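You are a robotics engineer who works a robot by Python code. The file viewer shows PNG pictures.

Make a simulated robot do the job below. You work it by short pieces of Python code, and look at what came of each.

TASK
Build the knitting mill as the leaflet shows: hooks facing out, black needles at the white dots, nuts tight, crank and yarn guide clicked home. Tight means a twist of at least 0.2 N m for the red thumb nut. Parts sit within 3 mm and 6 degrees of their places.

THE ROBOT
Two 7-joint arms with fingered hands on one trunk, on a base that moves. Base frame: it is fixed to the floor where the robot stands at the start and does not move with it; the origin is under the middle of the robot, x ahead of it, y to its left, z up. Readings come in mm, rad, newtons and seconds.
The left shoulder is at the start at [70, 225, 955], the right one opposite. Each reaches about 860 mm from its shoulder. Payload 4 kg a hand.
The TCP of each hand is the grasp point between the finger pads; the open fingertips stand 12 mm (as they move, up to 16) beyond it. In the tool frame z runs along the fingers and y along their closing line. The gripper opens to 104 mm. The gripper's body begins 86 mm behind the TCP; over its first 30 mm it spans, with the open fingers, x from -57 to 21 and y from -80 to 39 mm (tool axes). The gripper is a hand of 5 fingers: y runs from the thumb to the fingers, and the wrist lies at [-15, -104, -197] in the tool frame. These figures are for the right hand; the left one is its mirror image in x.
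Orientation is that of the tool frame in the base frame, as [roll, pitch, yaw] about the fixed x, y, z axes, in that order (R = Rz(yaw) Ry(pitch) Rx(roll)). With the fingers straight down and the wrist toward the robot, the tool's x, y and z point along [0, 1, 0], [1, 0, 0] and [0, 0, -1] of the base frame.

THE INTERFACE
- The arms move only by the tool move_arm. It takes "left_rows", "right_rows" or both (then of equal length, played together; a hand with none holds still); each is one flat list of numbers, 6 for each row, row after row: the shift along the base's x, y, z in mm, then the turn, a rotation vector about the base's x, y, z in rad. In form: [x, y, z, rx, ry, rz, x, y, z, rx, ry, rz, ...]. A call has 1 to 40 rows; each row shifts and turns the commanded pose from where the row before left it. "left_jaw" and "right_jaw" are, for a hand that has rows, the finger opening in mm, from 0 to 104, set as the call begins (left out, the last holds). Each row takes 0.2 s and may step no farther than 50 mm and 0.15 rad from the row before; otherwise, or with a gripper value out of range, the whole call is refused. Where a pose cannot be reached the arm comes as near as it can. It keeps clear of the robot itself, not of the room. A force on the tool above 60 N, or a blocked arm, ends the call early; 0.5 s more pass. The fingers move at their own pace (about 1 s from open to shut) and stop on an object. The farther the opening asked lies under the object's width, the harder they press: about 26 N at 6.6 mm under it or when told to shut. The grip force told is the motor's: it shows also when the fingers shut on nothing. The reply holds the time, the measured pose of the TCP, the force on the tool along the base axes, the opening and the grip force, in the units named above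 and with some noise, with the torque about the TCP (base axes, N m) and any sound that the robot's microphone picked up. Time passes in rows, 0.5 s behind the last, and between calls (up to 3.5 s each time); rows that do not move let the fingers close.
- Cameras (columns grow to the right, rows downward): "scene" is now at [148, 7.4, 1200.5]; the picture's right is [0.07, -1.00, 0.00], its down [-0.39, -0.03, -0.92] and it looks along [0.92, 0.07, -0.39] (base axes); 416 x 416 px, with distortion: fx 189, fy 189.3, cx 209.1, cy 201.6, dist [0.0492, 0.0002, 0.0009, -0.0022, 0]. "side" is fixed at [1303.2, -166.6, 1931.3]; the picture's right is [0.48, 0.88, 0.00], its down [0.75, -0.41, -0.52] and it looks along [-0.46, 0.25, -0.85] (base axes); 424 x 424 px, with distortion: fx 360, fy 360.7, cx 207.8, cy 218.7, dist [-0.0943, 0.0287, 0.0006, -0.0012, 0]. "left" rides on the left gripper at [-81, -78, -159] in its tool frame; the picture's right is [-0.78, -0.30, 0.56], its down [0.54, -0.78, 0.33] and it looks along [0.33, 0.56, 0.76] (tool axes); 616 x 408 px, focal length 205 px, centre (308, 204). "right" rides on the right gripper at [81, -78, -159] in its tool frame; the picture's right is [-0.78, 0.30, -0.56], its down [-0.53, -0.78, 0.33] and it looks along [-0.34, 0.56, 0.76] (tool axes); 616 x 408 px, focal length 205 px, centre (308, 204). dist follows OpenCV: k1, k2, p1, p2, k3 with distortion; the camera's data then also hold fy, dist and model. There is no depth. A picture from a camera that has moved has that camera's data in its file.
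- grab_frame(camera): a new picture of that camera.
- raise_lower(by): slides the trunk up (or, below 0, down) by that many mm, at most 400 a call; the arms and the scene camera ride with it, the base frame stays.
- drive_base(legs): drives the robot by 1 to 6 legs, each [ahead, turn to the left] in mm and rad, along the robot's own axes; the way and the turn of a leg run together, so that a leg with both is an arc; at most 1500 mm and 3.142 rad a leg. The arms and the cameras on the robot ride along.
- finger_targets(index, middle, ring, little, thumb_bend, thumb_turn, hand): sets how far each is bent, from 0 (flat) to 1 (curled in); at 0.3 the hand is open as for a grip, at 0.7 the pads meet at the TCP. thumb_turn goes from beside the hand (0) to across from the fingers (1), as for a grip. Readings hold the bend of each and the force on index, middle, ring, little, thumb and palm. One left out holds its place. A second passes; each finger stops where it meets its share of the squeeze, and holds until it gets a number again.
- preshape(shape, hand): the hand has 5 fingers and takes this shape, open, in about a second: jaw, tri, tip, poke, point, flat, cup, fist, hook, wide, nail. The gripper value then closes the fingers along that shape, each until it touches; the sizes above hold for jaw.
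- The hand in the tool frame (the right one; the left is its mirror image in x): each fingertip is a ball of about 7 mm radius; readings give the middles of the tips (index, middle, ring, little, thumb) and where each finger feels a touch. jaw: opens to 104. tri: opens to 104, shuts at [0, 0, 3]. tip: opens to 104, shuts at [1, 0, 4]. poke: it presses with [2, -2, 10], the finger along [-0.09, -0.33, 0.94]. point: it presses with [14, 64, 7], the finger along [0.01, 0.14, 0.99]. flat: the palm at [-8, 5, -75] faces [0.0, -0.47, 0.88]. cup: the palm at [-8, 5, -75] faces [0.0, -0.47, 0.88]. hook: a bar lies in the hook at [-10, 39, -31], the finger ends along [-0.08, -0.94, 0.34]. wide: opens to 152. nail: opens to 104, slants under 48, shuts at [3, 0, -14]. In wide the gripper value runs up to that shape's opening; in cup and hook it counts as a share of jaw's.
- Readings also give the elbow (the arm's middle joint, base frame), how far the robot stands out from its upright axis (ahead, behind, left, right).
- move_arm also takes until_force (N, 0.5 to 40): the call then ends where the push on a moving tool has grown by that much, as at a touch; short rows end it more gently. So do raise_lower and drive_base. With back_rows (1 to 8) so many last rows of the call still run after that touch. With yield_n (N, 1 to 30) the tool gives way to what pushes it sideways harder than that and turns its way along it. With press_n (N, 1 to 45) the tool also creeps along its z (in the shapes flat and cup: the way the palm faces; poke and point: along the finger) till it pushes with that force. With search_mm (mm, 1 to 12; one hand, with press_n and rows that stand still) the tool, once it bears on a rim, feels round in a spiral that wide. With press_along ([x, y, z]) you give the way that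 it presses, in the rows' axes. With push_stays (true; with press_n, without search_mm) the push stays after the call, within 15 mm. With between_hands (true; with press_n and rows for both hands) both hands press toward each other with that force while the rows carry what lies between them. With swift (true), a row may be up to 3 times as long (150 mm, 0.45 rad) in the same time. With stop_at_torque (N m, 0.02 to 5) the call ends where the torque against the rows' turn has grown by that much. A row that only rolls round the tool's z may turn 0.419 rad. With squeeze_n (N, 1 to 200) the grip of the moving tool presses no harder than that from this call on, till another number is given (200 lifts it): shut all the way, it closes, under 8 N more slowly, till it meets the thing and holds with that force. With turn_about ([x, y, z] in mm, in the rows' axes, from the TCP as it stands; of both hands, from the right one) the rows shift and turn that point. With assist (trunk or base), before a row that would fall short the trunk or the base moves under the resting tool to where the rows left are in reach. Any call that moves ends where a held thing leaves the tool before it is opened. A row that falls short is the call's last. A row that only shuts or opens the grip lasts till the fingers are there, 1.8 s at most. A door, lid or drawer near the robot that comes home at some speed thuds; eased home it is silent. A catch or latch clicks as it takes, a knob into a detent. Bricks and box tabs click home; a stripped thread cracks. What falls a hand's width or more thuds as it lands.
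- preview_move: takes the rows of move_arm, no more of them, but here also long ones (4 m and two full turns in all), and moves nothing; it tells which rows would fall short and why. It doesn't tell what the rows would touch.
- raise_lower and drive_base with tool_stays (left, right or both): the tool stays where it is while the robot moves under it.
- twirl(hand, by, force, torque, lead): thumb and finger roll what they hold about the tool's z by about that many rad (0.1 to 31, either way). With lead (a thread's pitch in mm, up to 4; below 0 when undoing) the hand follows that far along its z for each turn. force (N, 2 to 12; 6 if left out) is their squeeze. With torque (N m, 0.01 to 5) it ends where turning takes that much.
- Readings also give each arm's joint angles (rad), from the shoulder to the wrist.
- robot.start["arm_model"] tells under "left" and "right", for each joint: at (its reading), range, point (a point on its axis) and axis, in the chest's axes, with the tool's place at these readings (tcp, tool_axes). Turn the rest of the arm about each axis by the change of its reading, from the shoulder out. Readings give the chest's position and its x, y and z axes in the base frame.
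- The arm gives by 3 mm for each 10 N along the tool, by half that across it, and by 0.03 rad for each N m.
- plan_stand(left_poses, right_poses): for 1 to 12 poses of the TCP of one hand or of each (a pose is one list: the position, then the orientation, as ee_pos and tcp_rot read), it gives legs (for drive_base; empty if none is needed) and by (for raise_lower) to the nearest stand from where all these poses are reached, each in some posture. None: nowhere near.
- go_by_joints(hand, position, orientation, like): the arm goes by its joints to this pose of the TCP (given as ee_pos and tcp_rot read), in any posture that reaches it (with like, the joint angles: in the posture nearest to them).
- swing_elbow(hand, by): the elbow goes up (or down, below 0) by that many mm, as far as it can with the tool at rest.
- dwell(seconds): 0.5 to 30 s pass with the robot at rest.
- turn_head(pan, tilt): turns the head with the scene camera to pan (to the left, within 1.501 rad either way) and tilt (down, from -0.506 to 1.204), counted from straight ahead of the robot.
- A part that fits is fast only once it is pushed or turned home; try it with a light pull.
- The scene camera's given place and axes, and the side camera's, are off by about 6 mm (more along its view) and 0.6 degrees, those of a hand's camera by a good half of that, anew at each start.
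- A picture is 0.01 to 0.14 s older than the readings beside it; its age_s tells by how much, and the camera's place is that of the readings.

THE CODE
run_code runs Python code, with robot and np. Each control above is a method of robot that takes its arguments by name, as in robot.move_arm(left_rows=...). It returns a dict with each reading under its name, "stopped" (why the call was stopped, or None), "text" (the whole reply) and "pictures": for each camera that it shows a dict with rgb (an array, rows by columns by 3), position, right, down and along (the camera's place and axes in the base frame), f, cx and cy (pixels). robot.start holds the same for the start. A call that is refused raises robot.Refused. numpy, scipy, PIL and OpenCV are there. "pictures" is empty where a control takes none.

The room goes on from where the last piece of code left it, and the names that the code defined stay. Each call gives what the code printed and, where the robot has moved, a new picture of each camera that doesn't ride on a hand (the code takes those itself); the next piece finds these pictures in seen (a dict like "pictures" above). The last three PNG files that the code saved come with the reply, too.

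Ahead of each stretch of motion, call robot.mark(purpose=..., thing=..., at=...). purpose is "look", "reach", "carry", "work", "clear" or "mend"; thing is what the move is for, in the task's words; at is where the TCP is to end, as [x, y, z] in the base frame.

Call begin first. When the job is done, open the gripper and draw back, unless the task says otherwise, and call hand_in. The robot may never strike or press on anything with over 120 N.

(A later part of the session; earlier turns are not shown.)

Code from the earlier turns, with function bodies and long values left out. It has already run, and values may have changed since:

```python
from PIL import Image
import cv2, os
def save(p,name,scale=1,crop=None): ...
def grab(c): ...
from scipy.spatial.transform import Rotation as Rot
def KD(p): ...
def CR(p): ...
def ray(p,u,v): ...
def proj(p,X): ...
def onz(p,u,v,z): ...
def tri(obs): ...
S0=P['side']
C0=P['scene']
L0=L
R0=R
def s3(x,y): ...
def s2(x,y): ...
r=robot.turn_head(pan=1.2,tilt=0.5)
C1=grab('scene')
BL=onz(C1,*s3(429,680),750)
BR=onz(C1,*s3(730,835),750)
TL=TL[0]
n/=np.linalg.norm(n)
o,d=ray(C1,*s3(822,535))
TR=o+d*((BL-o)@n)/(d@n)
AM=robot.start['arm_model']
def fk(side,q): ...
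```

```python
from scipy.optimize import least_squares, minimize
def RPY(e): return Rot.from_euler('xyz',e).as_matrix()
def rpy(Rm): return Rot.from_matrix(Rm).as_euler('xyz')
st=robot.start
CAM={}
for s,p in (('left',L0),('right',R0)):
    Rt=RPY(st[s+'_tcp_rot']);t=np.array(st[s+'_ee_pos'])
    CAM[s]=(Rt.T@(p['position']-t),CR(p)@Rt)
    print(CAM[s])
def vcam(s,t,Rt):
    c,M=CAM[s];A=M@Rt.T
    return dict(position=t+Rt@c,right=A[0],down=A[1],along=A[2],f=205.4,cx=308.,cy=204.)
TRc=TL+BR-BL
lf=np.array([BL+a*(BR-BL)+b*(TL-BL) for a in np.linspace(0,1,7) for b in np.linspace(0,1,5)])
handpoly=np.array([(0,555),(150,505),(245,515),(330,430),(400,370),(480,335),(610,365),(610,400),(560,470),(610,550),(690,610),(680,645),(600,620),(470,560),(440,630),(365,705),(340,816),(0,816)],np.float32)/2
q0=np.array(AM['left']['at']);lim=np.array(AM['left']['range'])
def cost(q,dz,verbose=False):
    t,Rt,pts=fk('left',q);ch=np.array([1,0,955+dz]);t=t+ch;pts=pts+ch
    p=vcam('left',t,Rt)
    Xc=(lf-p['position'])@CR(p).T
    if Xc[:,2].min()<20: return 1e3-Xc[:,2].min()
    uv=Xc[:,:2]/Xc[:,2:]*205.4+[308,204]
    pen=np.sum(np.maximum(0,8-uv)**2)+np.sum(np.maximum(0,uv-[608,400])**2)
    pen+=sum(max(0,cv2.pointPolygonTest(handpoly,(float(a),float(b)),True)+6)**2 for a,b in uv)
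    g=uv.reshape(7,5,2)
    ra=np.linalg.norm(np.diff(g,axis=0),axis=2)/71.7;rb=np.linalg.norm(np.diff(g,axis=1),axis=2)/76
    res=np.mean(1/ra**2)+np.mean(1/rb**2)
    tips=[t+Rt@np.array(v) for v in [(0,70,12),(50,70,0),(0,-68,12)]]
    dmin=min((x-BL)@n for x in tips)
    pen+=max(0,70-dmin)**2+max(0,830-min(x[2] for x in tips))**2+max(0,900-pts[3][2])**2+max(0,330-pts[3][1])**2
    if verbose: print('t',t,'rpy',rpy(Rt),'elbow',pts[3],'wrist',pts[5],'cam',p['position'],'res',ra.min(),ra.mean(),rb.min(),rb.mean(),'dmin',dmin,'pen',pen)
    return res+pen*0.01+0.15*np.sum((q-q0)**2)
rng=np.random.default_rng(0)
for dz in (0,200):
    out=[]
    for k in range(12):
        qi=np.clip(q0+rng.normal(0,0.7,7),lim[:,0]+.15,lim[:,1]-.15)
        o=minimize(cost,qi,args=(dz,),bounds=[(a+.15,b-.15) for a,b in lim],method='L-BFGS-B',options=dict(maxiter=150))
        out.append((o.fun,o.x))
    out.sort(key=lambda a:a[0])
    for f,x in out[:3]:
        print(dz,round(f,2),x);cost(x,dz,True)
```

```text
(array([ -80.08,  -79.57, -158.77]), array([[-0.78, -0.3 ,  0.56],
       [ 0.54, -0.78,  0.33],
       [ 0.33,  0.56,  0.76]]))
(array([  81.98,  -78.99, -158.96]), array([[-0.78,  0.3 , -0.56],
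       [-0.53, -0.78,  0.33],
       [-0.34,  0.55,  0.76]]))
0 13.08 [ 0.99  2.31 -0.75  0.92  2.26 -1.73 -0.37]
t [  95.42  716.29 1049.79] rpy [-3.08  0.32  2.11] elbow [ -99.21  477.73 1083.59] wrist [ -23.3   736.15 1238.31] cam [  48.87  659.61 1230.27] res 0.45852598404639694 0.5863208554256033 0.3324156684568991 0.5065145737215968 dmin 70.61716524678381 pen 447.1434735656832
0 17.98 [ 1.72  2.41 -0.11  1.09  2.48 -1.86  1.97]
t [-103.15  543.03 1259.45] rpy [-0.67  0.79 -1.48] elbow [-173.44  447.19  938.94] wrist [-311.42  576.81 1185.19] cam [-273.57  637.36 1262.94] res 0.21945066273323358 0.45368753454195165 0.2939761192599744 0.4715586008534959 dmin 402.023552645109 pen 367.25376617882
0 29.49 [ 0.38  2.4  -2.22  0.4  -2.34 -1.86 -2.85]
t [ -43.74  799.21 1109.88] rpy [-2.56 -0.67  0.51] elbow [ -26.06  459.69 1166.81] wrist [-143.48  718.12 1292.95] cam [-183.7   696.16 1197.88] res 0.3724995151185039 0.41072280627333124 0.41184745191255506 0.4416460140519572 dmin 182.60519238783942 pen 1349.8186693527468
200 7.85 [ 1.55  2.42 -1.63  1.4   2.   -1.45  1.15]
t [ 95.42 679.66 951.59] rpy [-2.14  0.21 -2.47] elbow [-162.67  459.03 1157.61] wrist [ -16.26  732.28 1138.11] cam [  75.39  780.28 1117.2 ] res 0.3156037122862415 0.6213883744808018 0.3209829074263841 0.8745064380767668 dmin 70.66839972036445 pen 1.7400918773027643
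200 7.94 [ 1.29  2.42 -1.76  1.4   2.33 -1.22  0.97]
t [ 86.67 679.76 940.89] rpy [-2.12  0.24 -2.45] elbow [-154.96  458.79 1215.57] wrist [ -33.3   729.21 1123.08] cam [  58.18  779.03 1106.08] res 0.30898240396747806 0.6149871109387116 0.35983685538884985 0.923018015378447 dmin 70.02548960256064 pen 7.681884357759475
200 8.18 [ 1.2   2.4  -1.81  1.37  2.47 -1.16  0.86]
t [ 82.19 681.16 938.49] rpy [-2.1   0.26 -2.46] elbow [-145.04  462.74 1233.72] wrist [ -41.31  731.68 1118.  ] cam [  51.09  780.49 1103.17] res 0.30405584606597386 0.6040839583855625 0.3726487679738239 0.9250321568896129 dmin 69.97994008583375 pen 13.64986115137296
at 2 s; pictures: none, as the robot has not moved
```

```python
handpolyR=np.array([(616-a,b) for a,b in handpoly],np.float32)
q0r=np.array(AM['right']['at']);limr=np.array(AM['right']['range'])
def Rz(a): return Rot.from_euler('z',a).as_matrix()
def costR(x,dz,verbose=False):
    q=x[:7];th=x[7]
    t,Rt,pts=fk('right',q);ch=np.array([1,0,955+dz]);tl=t+ch;ptl=pts+ch
    Z=Rz(th);t=Z@tl;Rt=Z@Rt;pts=ptl@Z.T
    p=vcam('right',t,Rt)
    Xc=(lf-p['position'])@CR(p).T
    if Xc[:,2].min()<20: return 1e5-Xc[:,2].min()
    uv=Xc[:,:2]/Xc[:,2:]*205.4+[308,204]
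    pen=np.sum(np.maximum(0,8-uv)**2)+np.sum(np.maximum(0,uv-[608,400])**2)
    pen+=sum(max(0,cv2.pointPolygonTest(handpolyR,(float(a),float(b)),True)+6)**2 for a,b in uv)
    g=uv.reshape(7,5,2)
    ra=np.linalg.norm(np.diff(g,axis=0),axis=2)/71.7;rb=np.linalg.norm(np.diff(g,axis=1),axis=2)/76
    res=np.mean(1/ra**2)+np.mean(1/rb**2)
    tips=[t+Rt@np.array(v) for v in [(0,70,12),(-50,70,0),(0,-68,12)]]
    dmin=min((x-BL)@n for x in tips)
    pen+=max(0,70-dmin)**2+max(0,830-min(x[2] for x in tips))**2+max(0,900-pts[3][2])**2+max(0,260-ptl[5][0])**2+max(0,ptl[3][1]+120)**2
    if verbose: print('t',t,'local',tl,'rpy',rpy(Rt),'elbow',ptl[3],'wrist',ptl[5],'cam',p['position'],'res',ra.min(),ra.mean(),rb.min(),rb.mean(),'dmin',dmin,'pen',pen)
    return res+pen*0.01+0.3*np.sum((q-q0r)**2)+0.5*th**2
for dz in (200,):
    out=[]
    for k in range(10):
        qi=np.clip(q0r+rng.normal(0,0.4,7),limr[:,0]+.15,limr[:,1]-.15)
        o=minimize(costR,np.append(qi,1.3),args=(dz,),bounds=[(a+.15,b-.15) for a,b in limr]+[(0,1.8)],method='L-BFGS-B',options=dict(maxiter=200))
        out.append((o.fun,o.x))
    out.sort(key=lambda a:a[0])
    for f,x in out[:5]:
        print(dz,round(f,2),x);costR(x,dz,True)
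```

```text
200 4.74 [ 1.51  0.12 -1.35  1.57  0.47 -1.75  0.57  1.16]
t [ 249.    569.91 1058.85] local [ 621.93    0.55 1058.85] rpy [2.98 0.7  3.07] elbow [ 400.44 -245.25 1139.24] wrist [ 460.1    52.64 1204.36] cam [  86.29  477.92 1116.24] res 0.6041888367752504 0.770034887538437 0.6711802491149542 0.8637204210706283 dmin 70.50660602671223 pen 13.842044500961178
200 5.18 [ 1.82  0.76 -1.59  1.97  0.87 -1.78  0.76  1.52]
t [ 277.97  552.61 1086.6 ] local [ 564.76 -252.37 1086.6 ] rpy [ 3.07  0.66 -3.13] elbow [ 316.07 -437.56 1218.22] wrist [ 440.91 -154.32 1245.11] cam [ 120.1   460.97 1156.67] res 0.5873986669772394 0.7245880852053997 0.6594145153176119 0.7983425560229999 dmin 68.02227170437801 pen 12.693759988491554
200 5.21 [ 2.03  0.71 -1.74  2.09  0.91 -1.73  1.03  1.41]
t [ 293.28  506.68 1119.5 ] local [ 546.51 -209.91 1119.5 ] rpy [2.86 0.59 2.94] elbow [ 308.49 -423.96 1270.18] wrist [ 394.91 -125.66 1260.91] cam [ 130.82  417.77 1182.21] res 0.5634447051586873 0.6914173157041733 0.6596660287489463 0.8203425522154889 dmin 99.92856180171128 pen 14.211866415533533
200 5.32 [ 1.79  1.01 -1.46  2.04  0.83 -1.86  0.79  1.72]
t [ 269.83  580.88 1107.95] local [ 533.56 -354.31 1107.95] rpy [2.99 0.58 3.06] elbow [ 257.44 -494.49 1198.3 ] wrist [ 423.35 -240.7  1266.14] cam [ 114.1   491.09 1184.88] res 0.6002383168229147 0.7336999934155118 0.6687307168266978 0.7997967957874457 dmin 69.12707937874238 pen 3.955652810633247
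200 10.43 [ 1.67  0.44 -1.48  1.83  1.73 -1.19  2.02  0.74]
t [ 265.87  358.   1041.83] local [ 437.61   85.72 1041.83] rpy [-2.23 -0.42  1.63] elbow [ 376.38 -347.33 1186.47] wrist [ 447.96  -47.04 1221.68] cam [ 342.43  372.21 1221.18] res 0.3294453660532388 0.5493534571827514 0.2485466124116969 0.6168310798637917 dmin 127.77232952646246 pen 14.170273264978036
at 2 s; pictures: none, as the robot has not moved
```

```python
last=None
def brief(r,hands=('left','right')):
    global last
    last=r
    s=f"t={r['time_s']} stopped={r['stopped']}"
    for h in hands:
        s+=f"\n {h}: pos {np.array(r[h+'_ee_pos'])} rot {np.round(r[h+'_tcp_rot'],3).tolist()} F {np.array(r[h+'_ft_force'])} T {np.array(r[h+'_wrist_torque'])} gap {r[h+'_finger_gap']} grip {r[h+'_grip_force']} ff {r[h+'_finger forces']} q {np.array(r[h+'_joint angles'])} elbow {np.array(r[h+'_elbow'])}"
    known=('time_s','left_','right_','trunk travel','robot x','stands out','chest','head pan')
    for l in r['text'].split('\n'):
        if not l.startswith(known) or 'mean' in l: s+='\n  > '+l
    print(s)
robot.mark(purpose='look',thing='leaflet',at=[249,570,1060])
r=robot.raise_lower(by=200);brief(r)
r=robot.drive_base(legs=[[0,1.16]]);brief(r);print(r['robot x, y, heading'],r['chest position'])
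r=robot.turn_head(pan=0.0,tilt=0.8)
C2=grab('scene');save(C2,'c2.png',3)
R1=grab('right');save(R1,'r.png',2)
```

```text
t=4.8 stopped=None
 left: pos [ 534.1  297.4 1251.6] rot [-3.14, 0.001, 1.573] F [-0.6 -0.1 -0.4] T [-0.03 -0.03  0.  ] gap 104.0 grip 0.1 ff [0.1, 0.1, 0.0, 0.0, 0.0, 0.0] q [ 1.7   0.8  -0.73  1.61  1.2  -2.01  0.58] elbow [ 307.4  450.1 1199.6]
 right: pos [ 437.5 -228.5 1268.2] rot [-3.141, -0.001, 1.569] F [-0.2 -0.2 -0.4] T [-0.02  0.01  0.01] gap 103.6 grip 0.0 ff [0.0, 0.0, 0.1, 0.0, 0.0, 0.0] q [ 1.99  0.86 -0.98  1.89  1.56 -2.01  0.98] elbow [ 275.4 -463.9 1255.4]
t=8.2 stopped=None
 left: pos [ -37.2  609.5 1252. ] rot [-3.139, 0.001, 2.696] F [-0.8  0.  -0.9] T [ 0.01 -0.01 -0.01] gap 104.0 grip 0.1 ff [0.1, 0.0, 0.0, 0.0, 0.1, 0.1] q [ 1.7   0.8  -0.73  1.61  1.2  -2.01  0.58] elbow [-273.6  472.7 1199.8]
 right: pos [ 395.9  294.5 1269.1] rot [3.141, -0.004, 2.692] F [0.5 0.4 0.1] T [ 0.01  0.03 -0.01] gap 103.6 grip 0.2 ff [0.1, 0.0, 0.0, 0.1, 0.1, 0.0] q [ 1.99  0.86 -0.98  1.89  1.56 -2.01  0.98] elbow [ 538.9   43.7 1256.3]
[5.1, 1.8, 1.118] [1.1, -0.4, 1154.5]
at 10 s; pictures: scene, side, c2.png, r.png
```

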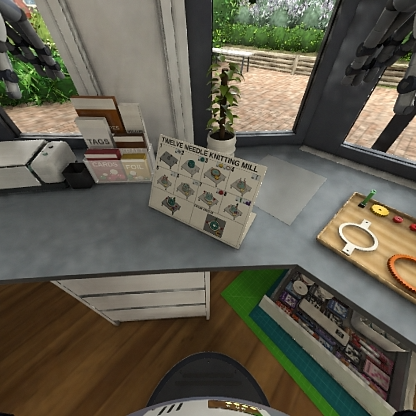

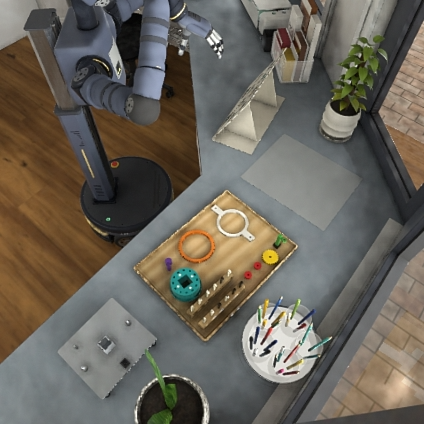

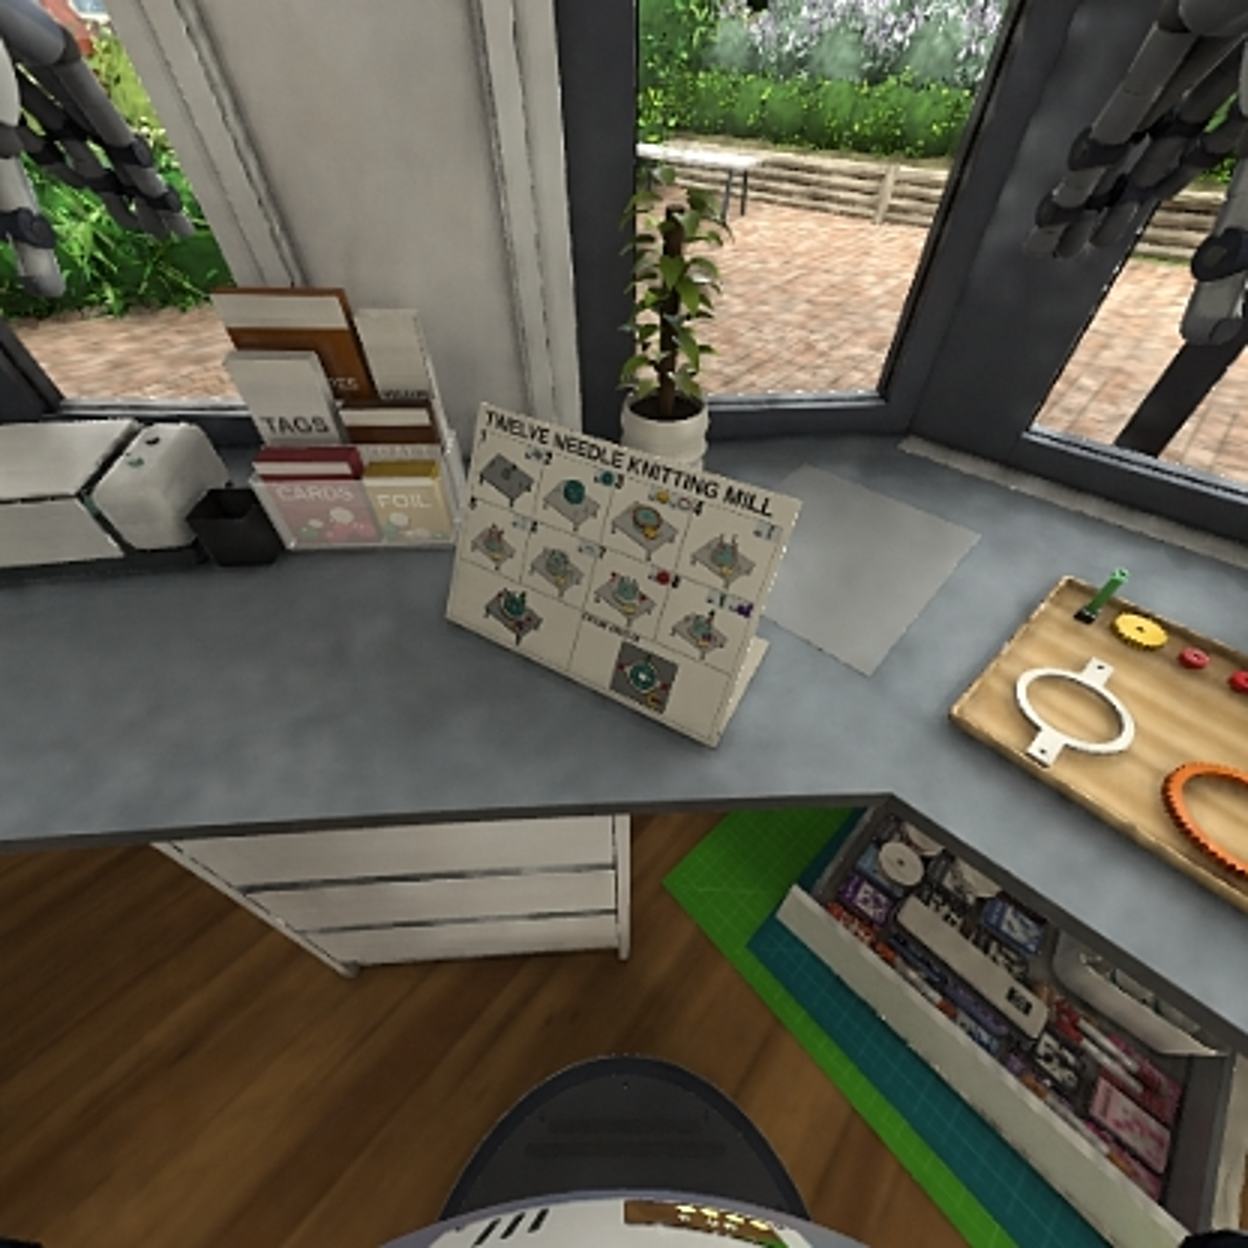

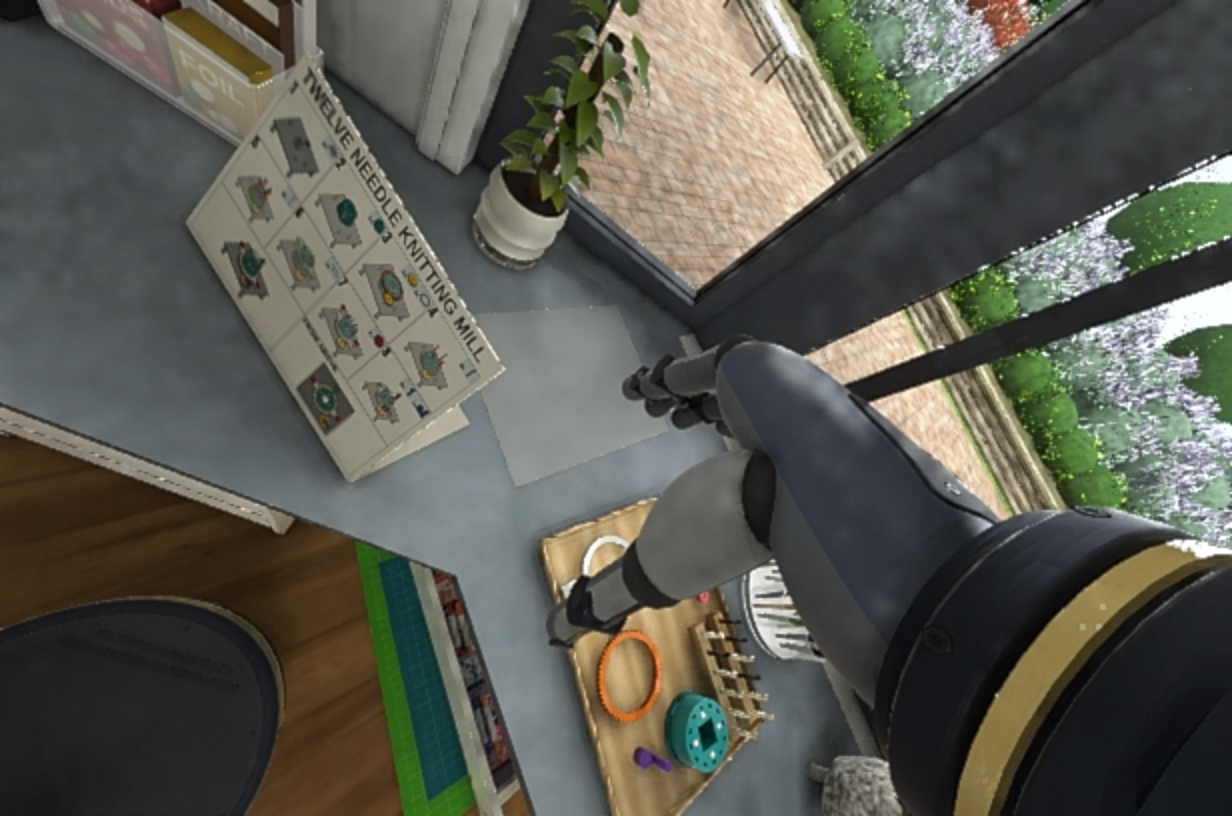

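```python
print(tri([(C2,*s3(482,402)),(R1,*s2(312,55)),(S0,*s3(858,145))]),tri([(C2,*s3(803,498)),(R1,*s2(505,369))]),tri([(C2,*s3(716,746)),(R1,*s2(350,481))]),tri([(C2,*s3(446,616)),(R1,*s2(185,221))]))
def pose(h,r=None):
    r=r or last
    return np.array(r[h+'_ee_pos'],float),RPY(r[h+'_tcp_rot'])
def rows_to(p0,R0_,p1,R1_,step=40,rstep=0.12,ease=True,nmin=1):
    dp=np.array(p1,float)-p0;dr=Rot.from_matrix(R1_@R0_.T).as_rotvec()
    n=max(nmin,int(np.ceil(max(np.linalg.norm(dp)/step,np.linalg.norm(dr)/rstep))))
    w=np.ones(n)
    if ease and n>=3:
        w=np.concatenate([[.5],np.ones(n-1),[.5]])
    w=w/w.sum()
    return [list(np.concatenate([dp*a,dr*a])) for a in w]
def flat(rows): return [float(x) for r in rows for x in r]
brief(r)
p0,Rr0=pose('right')
rows=rows_to(p0,Rr0,[249,566,1062],RPY([2.98,0.7,3.07]))
print(robot.preview_move(right_rows=flat(rows))['text'])
```

```text
(array([ 194.71,  829.33, 1012.4 ]), [6.3, 2.7, 3.7]) (array([ 425.1 ,  473.22, 1026.17]), [2.4, 2.4]) (array([304.51, 392.36, 762.84]), [0.4, 0.4]) (array([ 66.99, 737.  , 763.94]), [2.7, 2.7])
t=10.0 stopped=None
 left: pos [ -37.1  609.6 1252. ] rot [-3.141, -0.002, 2.694] F [-1.   0.   0.5] T [ 0.02  0.01 -0.01] gap 104.0 grip 0.2 ff [0.1, 0.1, 0.0, 0.0, 0.1, 0.0] q [ 1.7   0.8  -0.73  1.61  1.2  -2.01  0.58] elbow [-274.6  474.1 1199.3]
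 right: pos [ 395.7  294.4 1269.2] rot [3.141, -0.004, 2.69] F [ 0.   0.4 -0.9] T [-0.02  0.    0.01] gap 103.6 grip 0.0 ff [0.1, 0.0, 0.0, 0.1, 0.1, 0.0] q [ 1.99  0.86 -0.98  1.89  1.56 -2.01  0.98] elbow [ 538.9   43.7 1256.3]
every row is in reach
right fingertips at the last pose, as now bent (base frame): [[244.0, 625.0, 1063.0], [257.0, 625.0, 1073.0], [267.0, 623.0, 1087.0], [267.0, 619.0, 1111.0], [251.0, 508.0, 1053.0]]
at 10 s; pictures: scene, side
```

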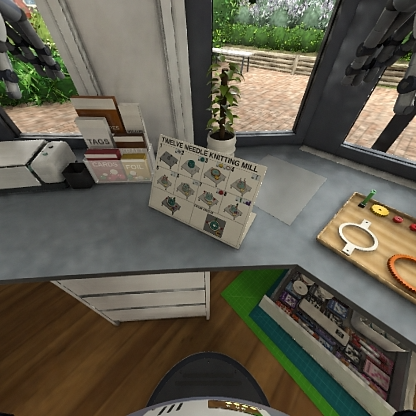

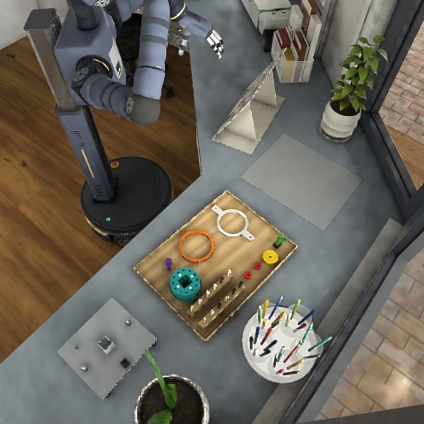

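```python
robot.mark(purpose='look',thing='leaflet',at=[249,566,1062])
r=robot.move_arm(right_rows=flat(rows));brief(r,['right'])
def grabn(c,k=6):
    ps=[grab(c) for _ in range(k)]
    p=dict(ps[-1]);p['rgb']=np.clip(np.mean([q['rgb'].astype(float) for q in ps],0)+.5,0,255).astype(np.uint8)
    for key in ('position','right','down','along'): p[key]=np.mean([q[key] for q in ps],0)
    return p
R2=grabn('right',8);save(R2,'r.png',2)
print(proj(R2,[[194.7,829,1015],[425,473,1022],[304.5,392,760],[67,740,760]]))
```

```text
t=12.7 stopped=None
 right: pos [ 246.8  565.4 1061.4] rot [2.983, 0.705, 3.064] F [ 0.7  0.3 -0.1] T [-0.03  0.02 -0.01] gap 103.7 grip 0.0 ff [0.1, 0.0, 0.1, 0.1, 0.1, 0.1] q [ 1.84  0.08 -1.72  1.54  0.83 -1.54  0.82] elbow [ 380.9  250.3 1240.6]
  > right joints allow a turn about the tool's z of: [1.222, -1.92]
[[302.78  77.86]
 [294.05 367.55]
 [  8.27 399.19]
 [ 66.93  28.41]]
at 13 s; pictures: scene, side, r.png
```

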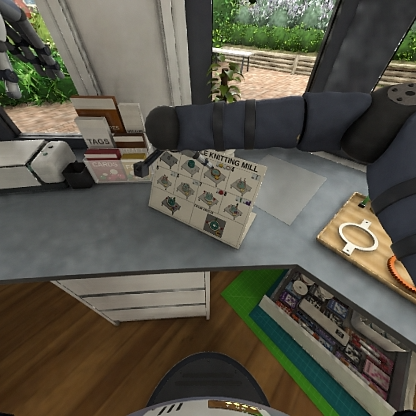

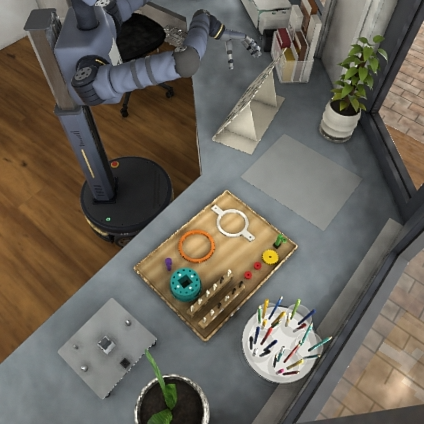

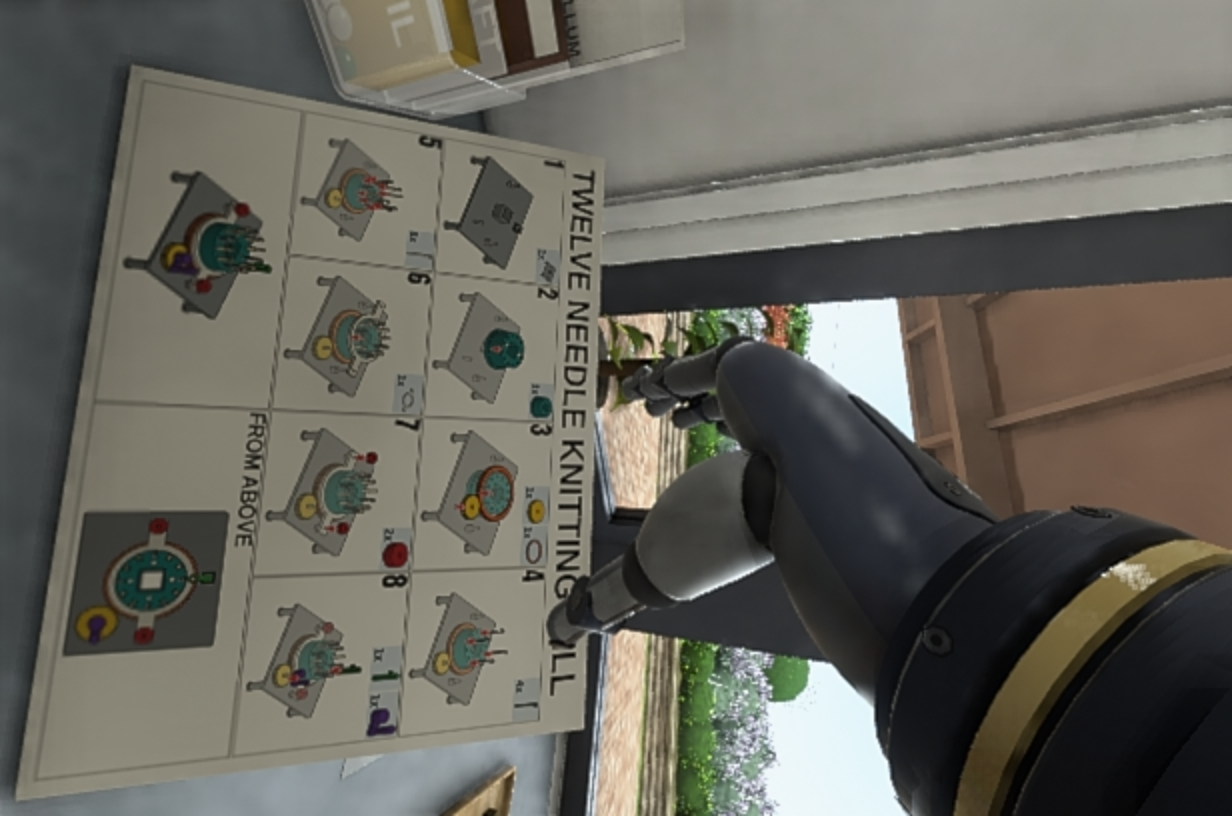

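```python
fr=[grab('right')['rgb'].astype(np.float32) for _ in range(16)]
avg=np.mean(fr,0)
src=np.array([s2(604,159),s2(583,731),s2(17,799),s2(132,66)],np.float32)
sc=7
dst=np.array([(0,0),(430*sc,0),(430*sc,305*sc),(0,305*sc)],np.float32)
H=cv2.getPerspectiveTransform(src,dst)
W=cv2.warpPerspective(avg,H,(430*sc,305*sc),flags=cv2.INTER_LANCZOS4)
W=W/np.array([np.percentile(W[...,i],80) for i in range(3)])*235
Wb=cv2.GaussianBlur(W,(0,0),8);W=np.clip(W+0.7*(W-Wb),0,255).astype(np.uint8)
LEAF=W
Image.fromarray(W[180:1480,0:1520]).save('a.png');Image.fromarray(W[180:1480,1480:3010]).save('b.png');Image.fromarray(W[1400:,300:2800]).resize((1750,515)).save('c.png')
```

```text
at 13 s; pictures: a.png, b.png, c.png
```

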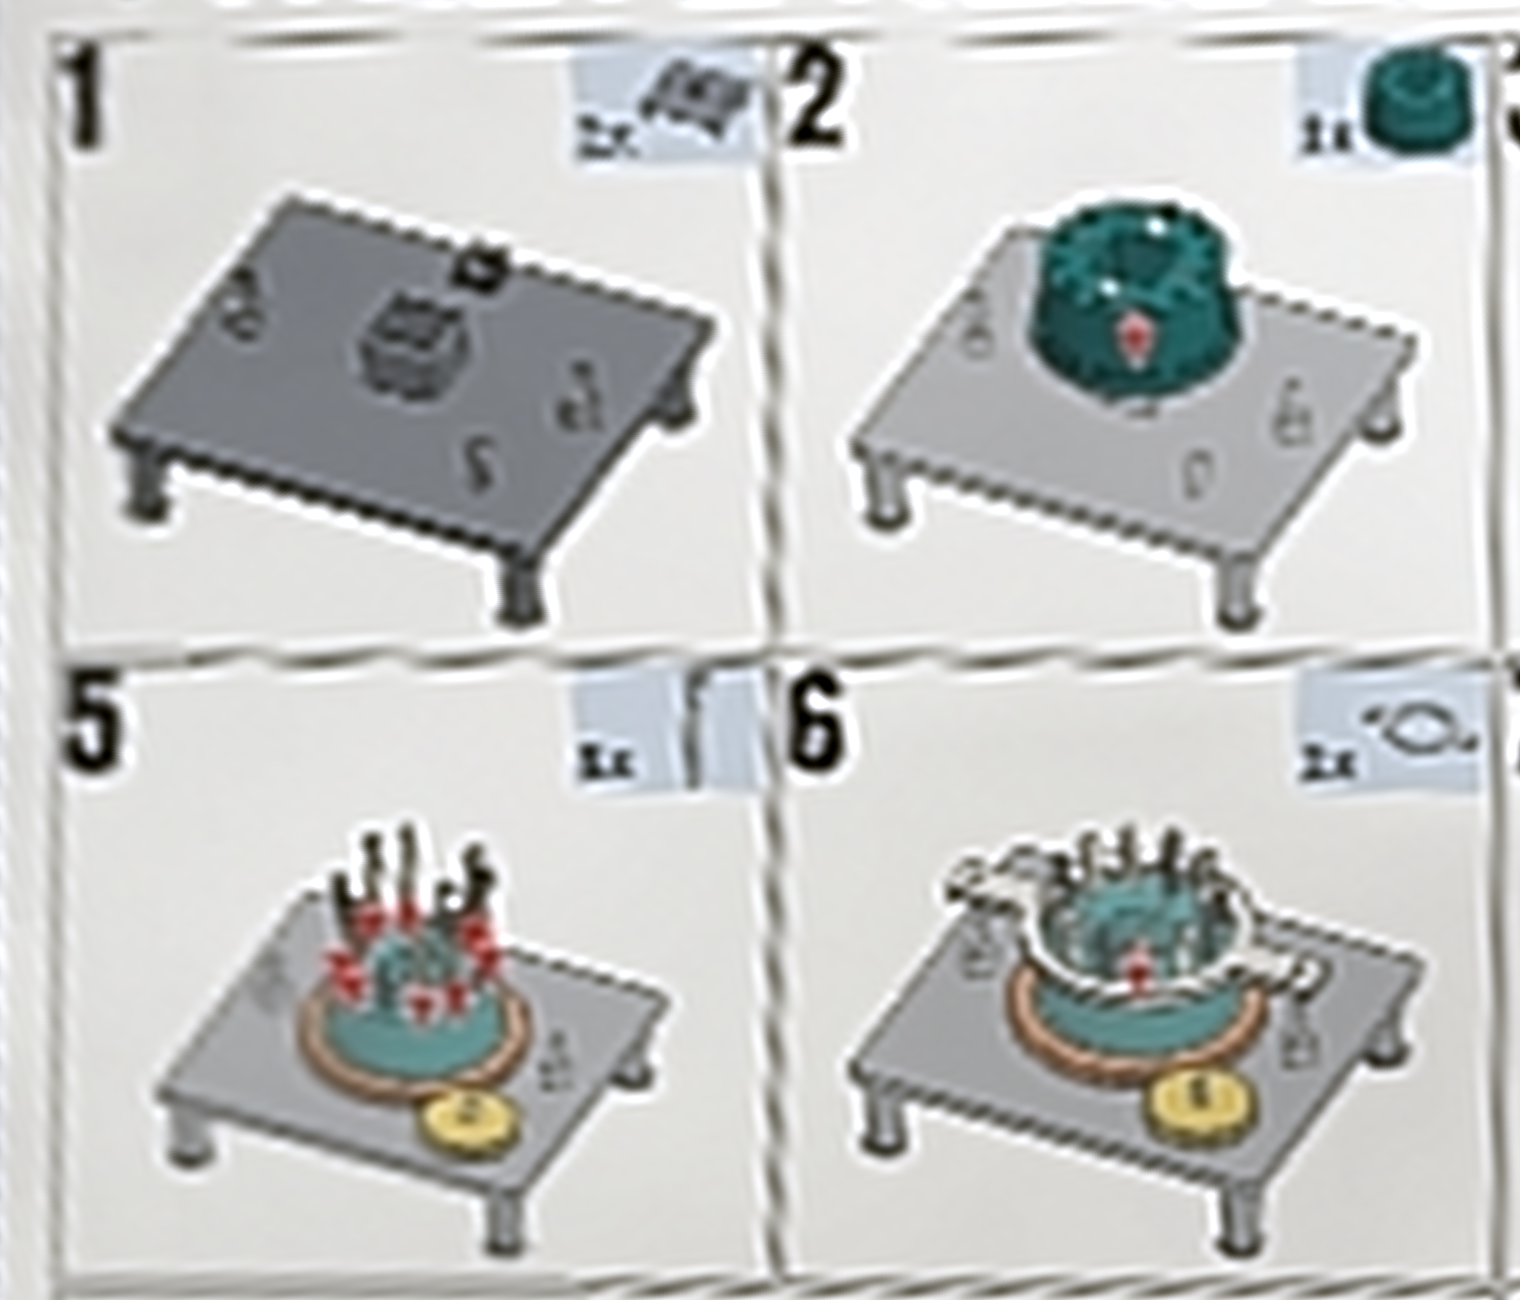

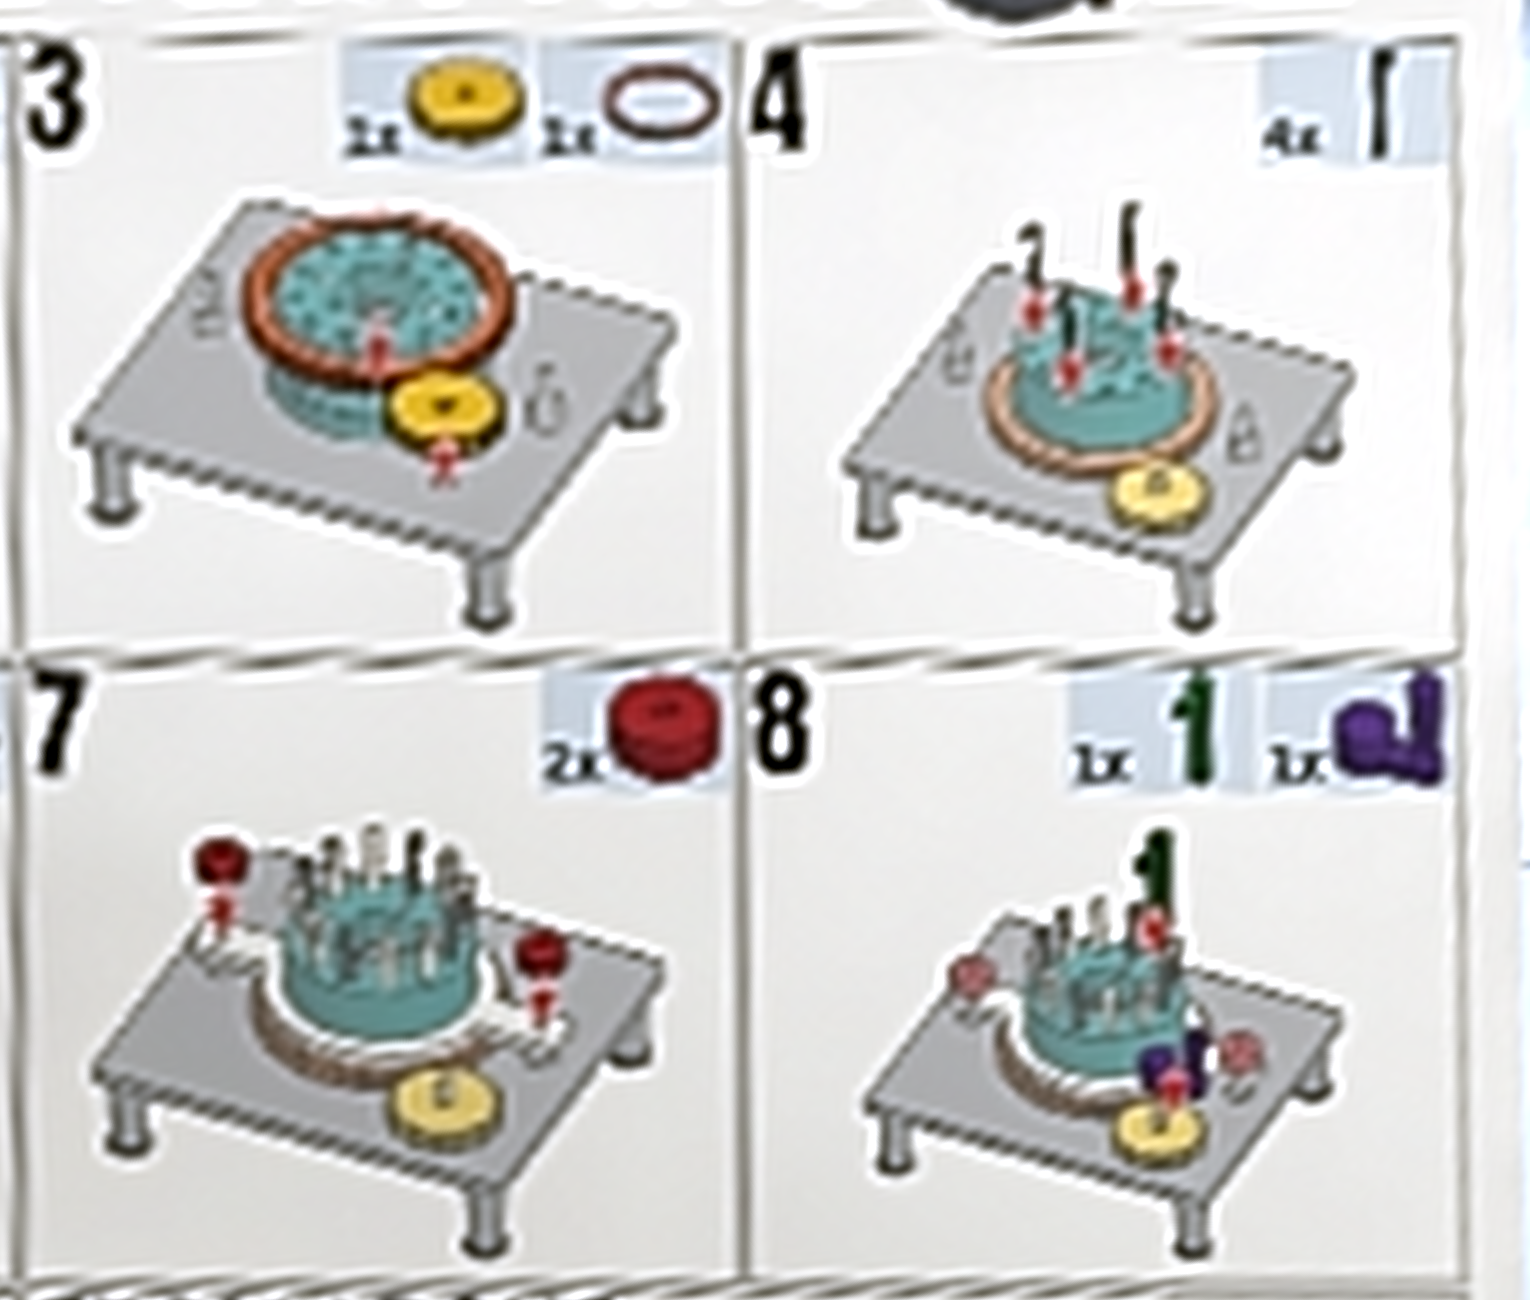

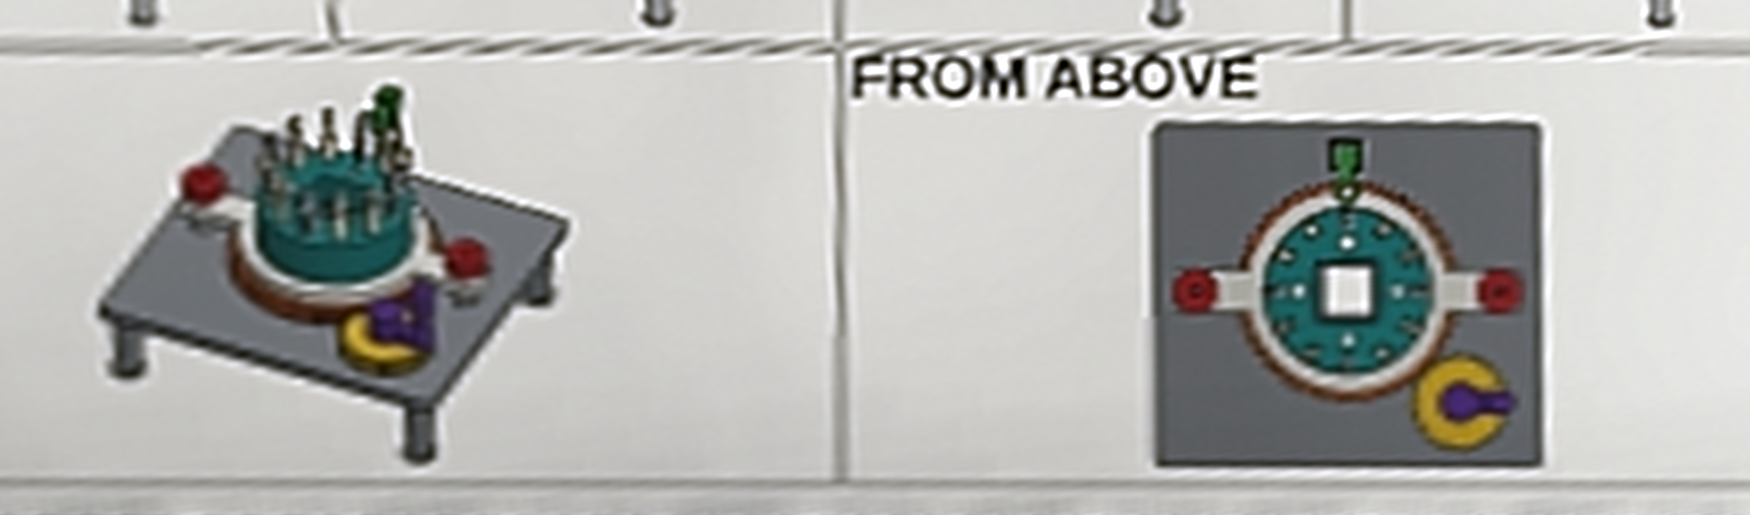

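```python
Image.fromarray(W[1540:2100,1900:2540]).resize((1280,1120),Image.BICUBIC).save('a.png')
Image.fromarray(W[1480:2100,400:1160]).resize((1368,1116),Image.BICUBIC).save('b.png')
np.save('leaf.npy',W)
```

```text
at 13 s; pictures: a.png, b.png
```

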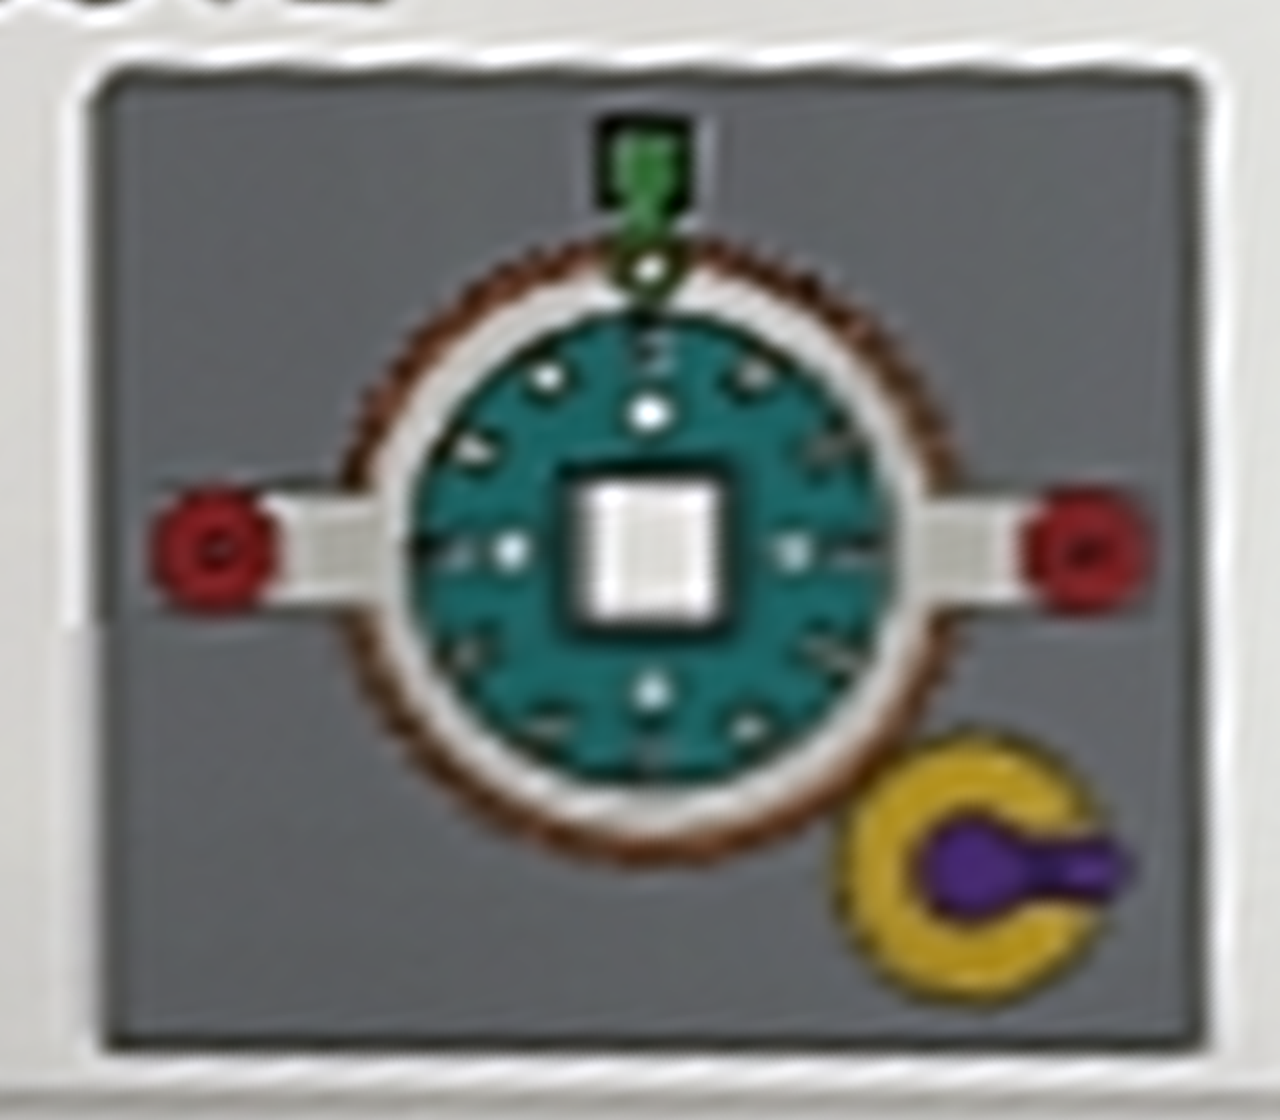

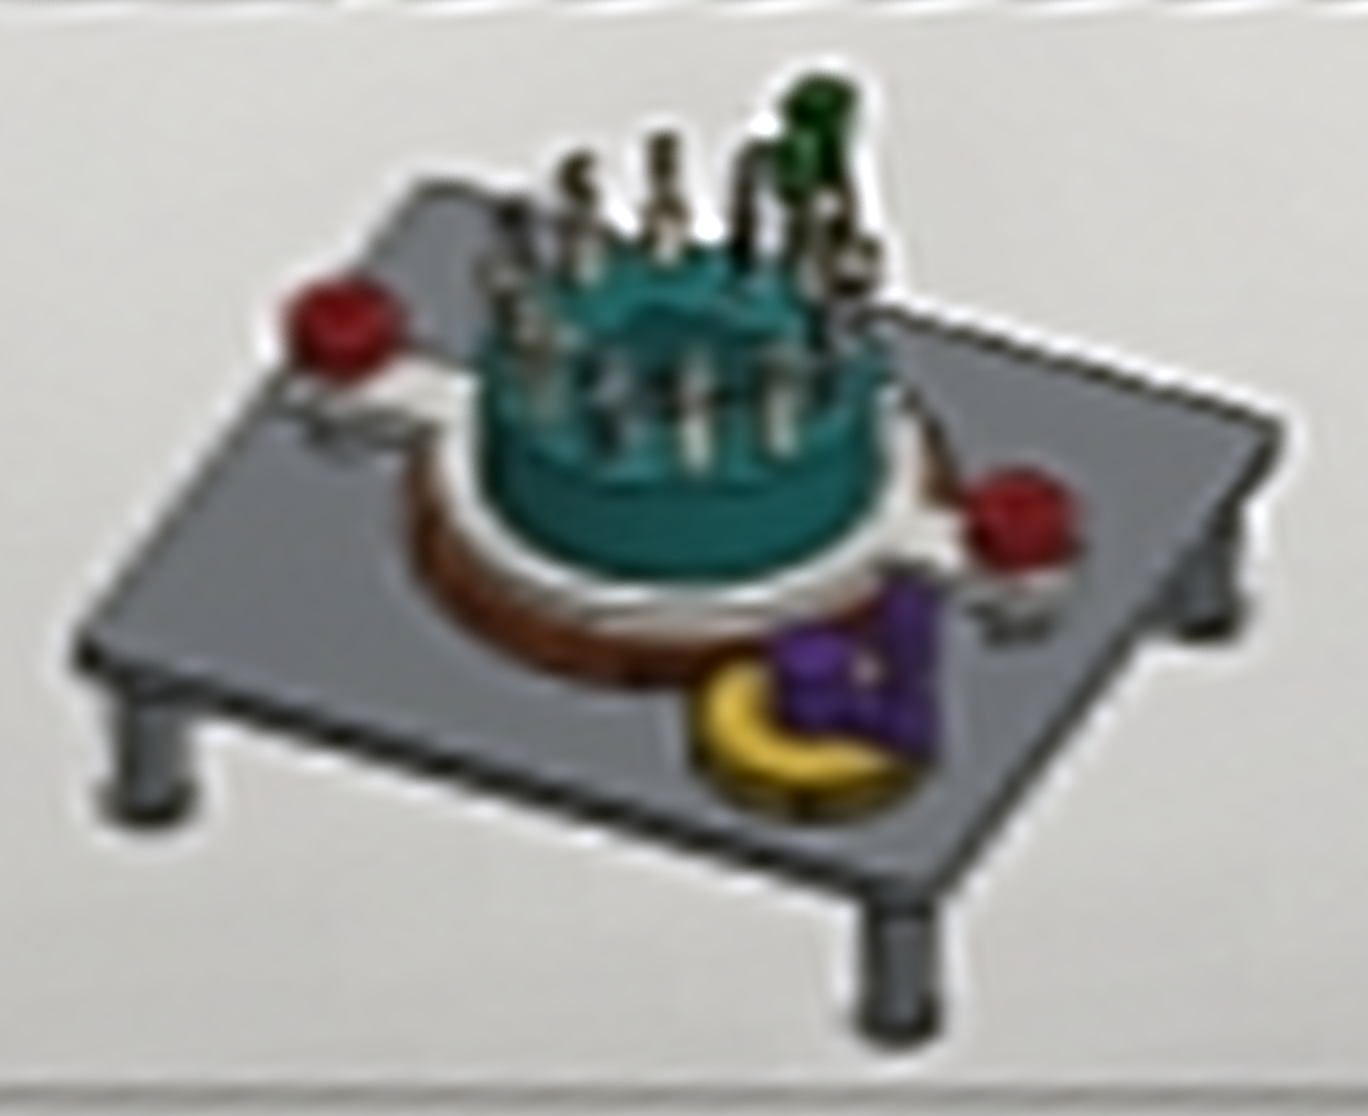

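```python
def Rdown(psi):
    # tool y points at azimuth psi (base frame), z straight down
    y=np.array([np.cos(psi),np.sin(psi),0]);z=np.array([0,0,-1.]);x=np.cross(y,z)
    return np.column_stack([x,y,z])
print(Rdown(0))
def ik(side,t,Rt,qi,margin=0.05):
    lim=np.array(AM[side]['range']);sg=1 if side=='left' else -1
    def f(q):
        a,B,pts=fk(side,q)
        return np.concatenate([a-t,300*Rot.from_matrix(B@Rt.T).as_rotvec(),0.5*(q-qi),[0.2*max(0,150-sg*pts[3][1]),0.2*max(0,pts[3][2]-120)]])
    o=least_squares(f,np.clip(qi,lim[:,0]+margin+1e-3,lim[:,1]-margin-1e-3),bounds=(lim[:,0]+margin,lim[:,1]-margin),max_nfev=40)
    return o.x,np.linalg.norm(o.fun[:6])
HD=0.37
def uv2(u,v): return np.array([u*np.cos(HD)-v*np.sin(HD),u*np.sin(HD)+v*np.cos(HD)])
def yawrange(side,X,stand,dz=200):
    x,y,th=stand
    t=Rz(-th)@(np.array(X,float)-[x,y,955+dz])
    sg=1 if side=='left' else -1
    c=np.arctan2(t[1]-sg*225,t[0]-70)
    qs,e=ik(side,t,Rdown(c),np.array([1.2,0.6,-0.8,1.3,0.7,-1.2,0.5]))
    if e>2: return None
    res=[]
    for d in (-1,1):
        q=qs;a=c
        for k in range(20):
            q2,e=ik(side,t,Rdown(a+d*0.17),q)
            if e>2: break
            q=q2;a+=d*0.17
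        res.append(round(np.degrees(a+th-HD)))
    return res
import time
t0=time.time()
pts={'mill':[945,-319,880],'rackR':[985,-70,830],'rackL':[930,120,830],'guide':[880,350,830],'frame':[690,190,770],'cyl':[872,-16,790]}
for v in (-450,-530):
    stand=(*uv2(270,v),HD)
    for s in ('right','left'):
        print(v,s,{k:yawrange(s,X,stand) for k,X in pts.items()})
print(time.time()-t0)
```

```text
[[-0.  1.  0.]
 [ 1.  0.  0.]
 [ 0.  0. -1.]]
-450 right {'mill': [-93, 200], 'rackR': [-63, 112], 'rackL': None, 'guide': None, 'frame': None, 'cyl': [-41, 124]}
-450 left {'mill': [-122, 14], 'rackR': [-117, 88], 'rackL': [-107, 127], 'guide': [-37, 99], 'frame': [-172, 120], 'cyl': [-208, 75]}
-530 right {'mill': [-92, 210], 'rackR': [-27, 90], 'rackL': None, 'guide': None, 'frame': None, 'cyl': [3, 101]}
-530 left {'mill': [-155, 59], 'rackR': [-119, 115], 'rackL': [-99, 125], 'guide': [-12, 86], 'frame': [-163, 139], 'cyl': [-198, 114]}
61.61368703842163
at 13 s; pictures: none, as the robot has not moved
```

```python
save(L0,'a.png',9,(335,20,495,130))
save(R0,'b.png',10,(180,10,290,130))
save(S0,'c.png',16,(178,260,255,335))
```

```text
at 13 s; pictures: a.png, b.png, c.png
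```

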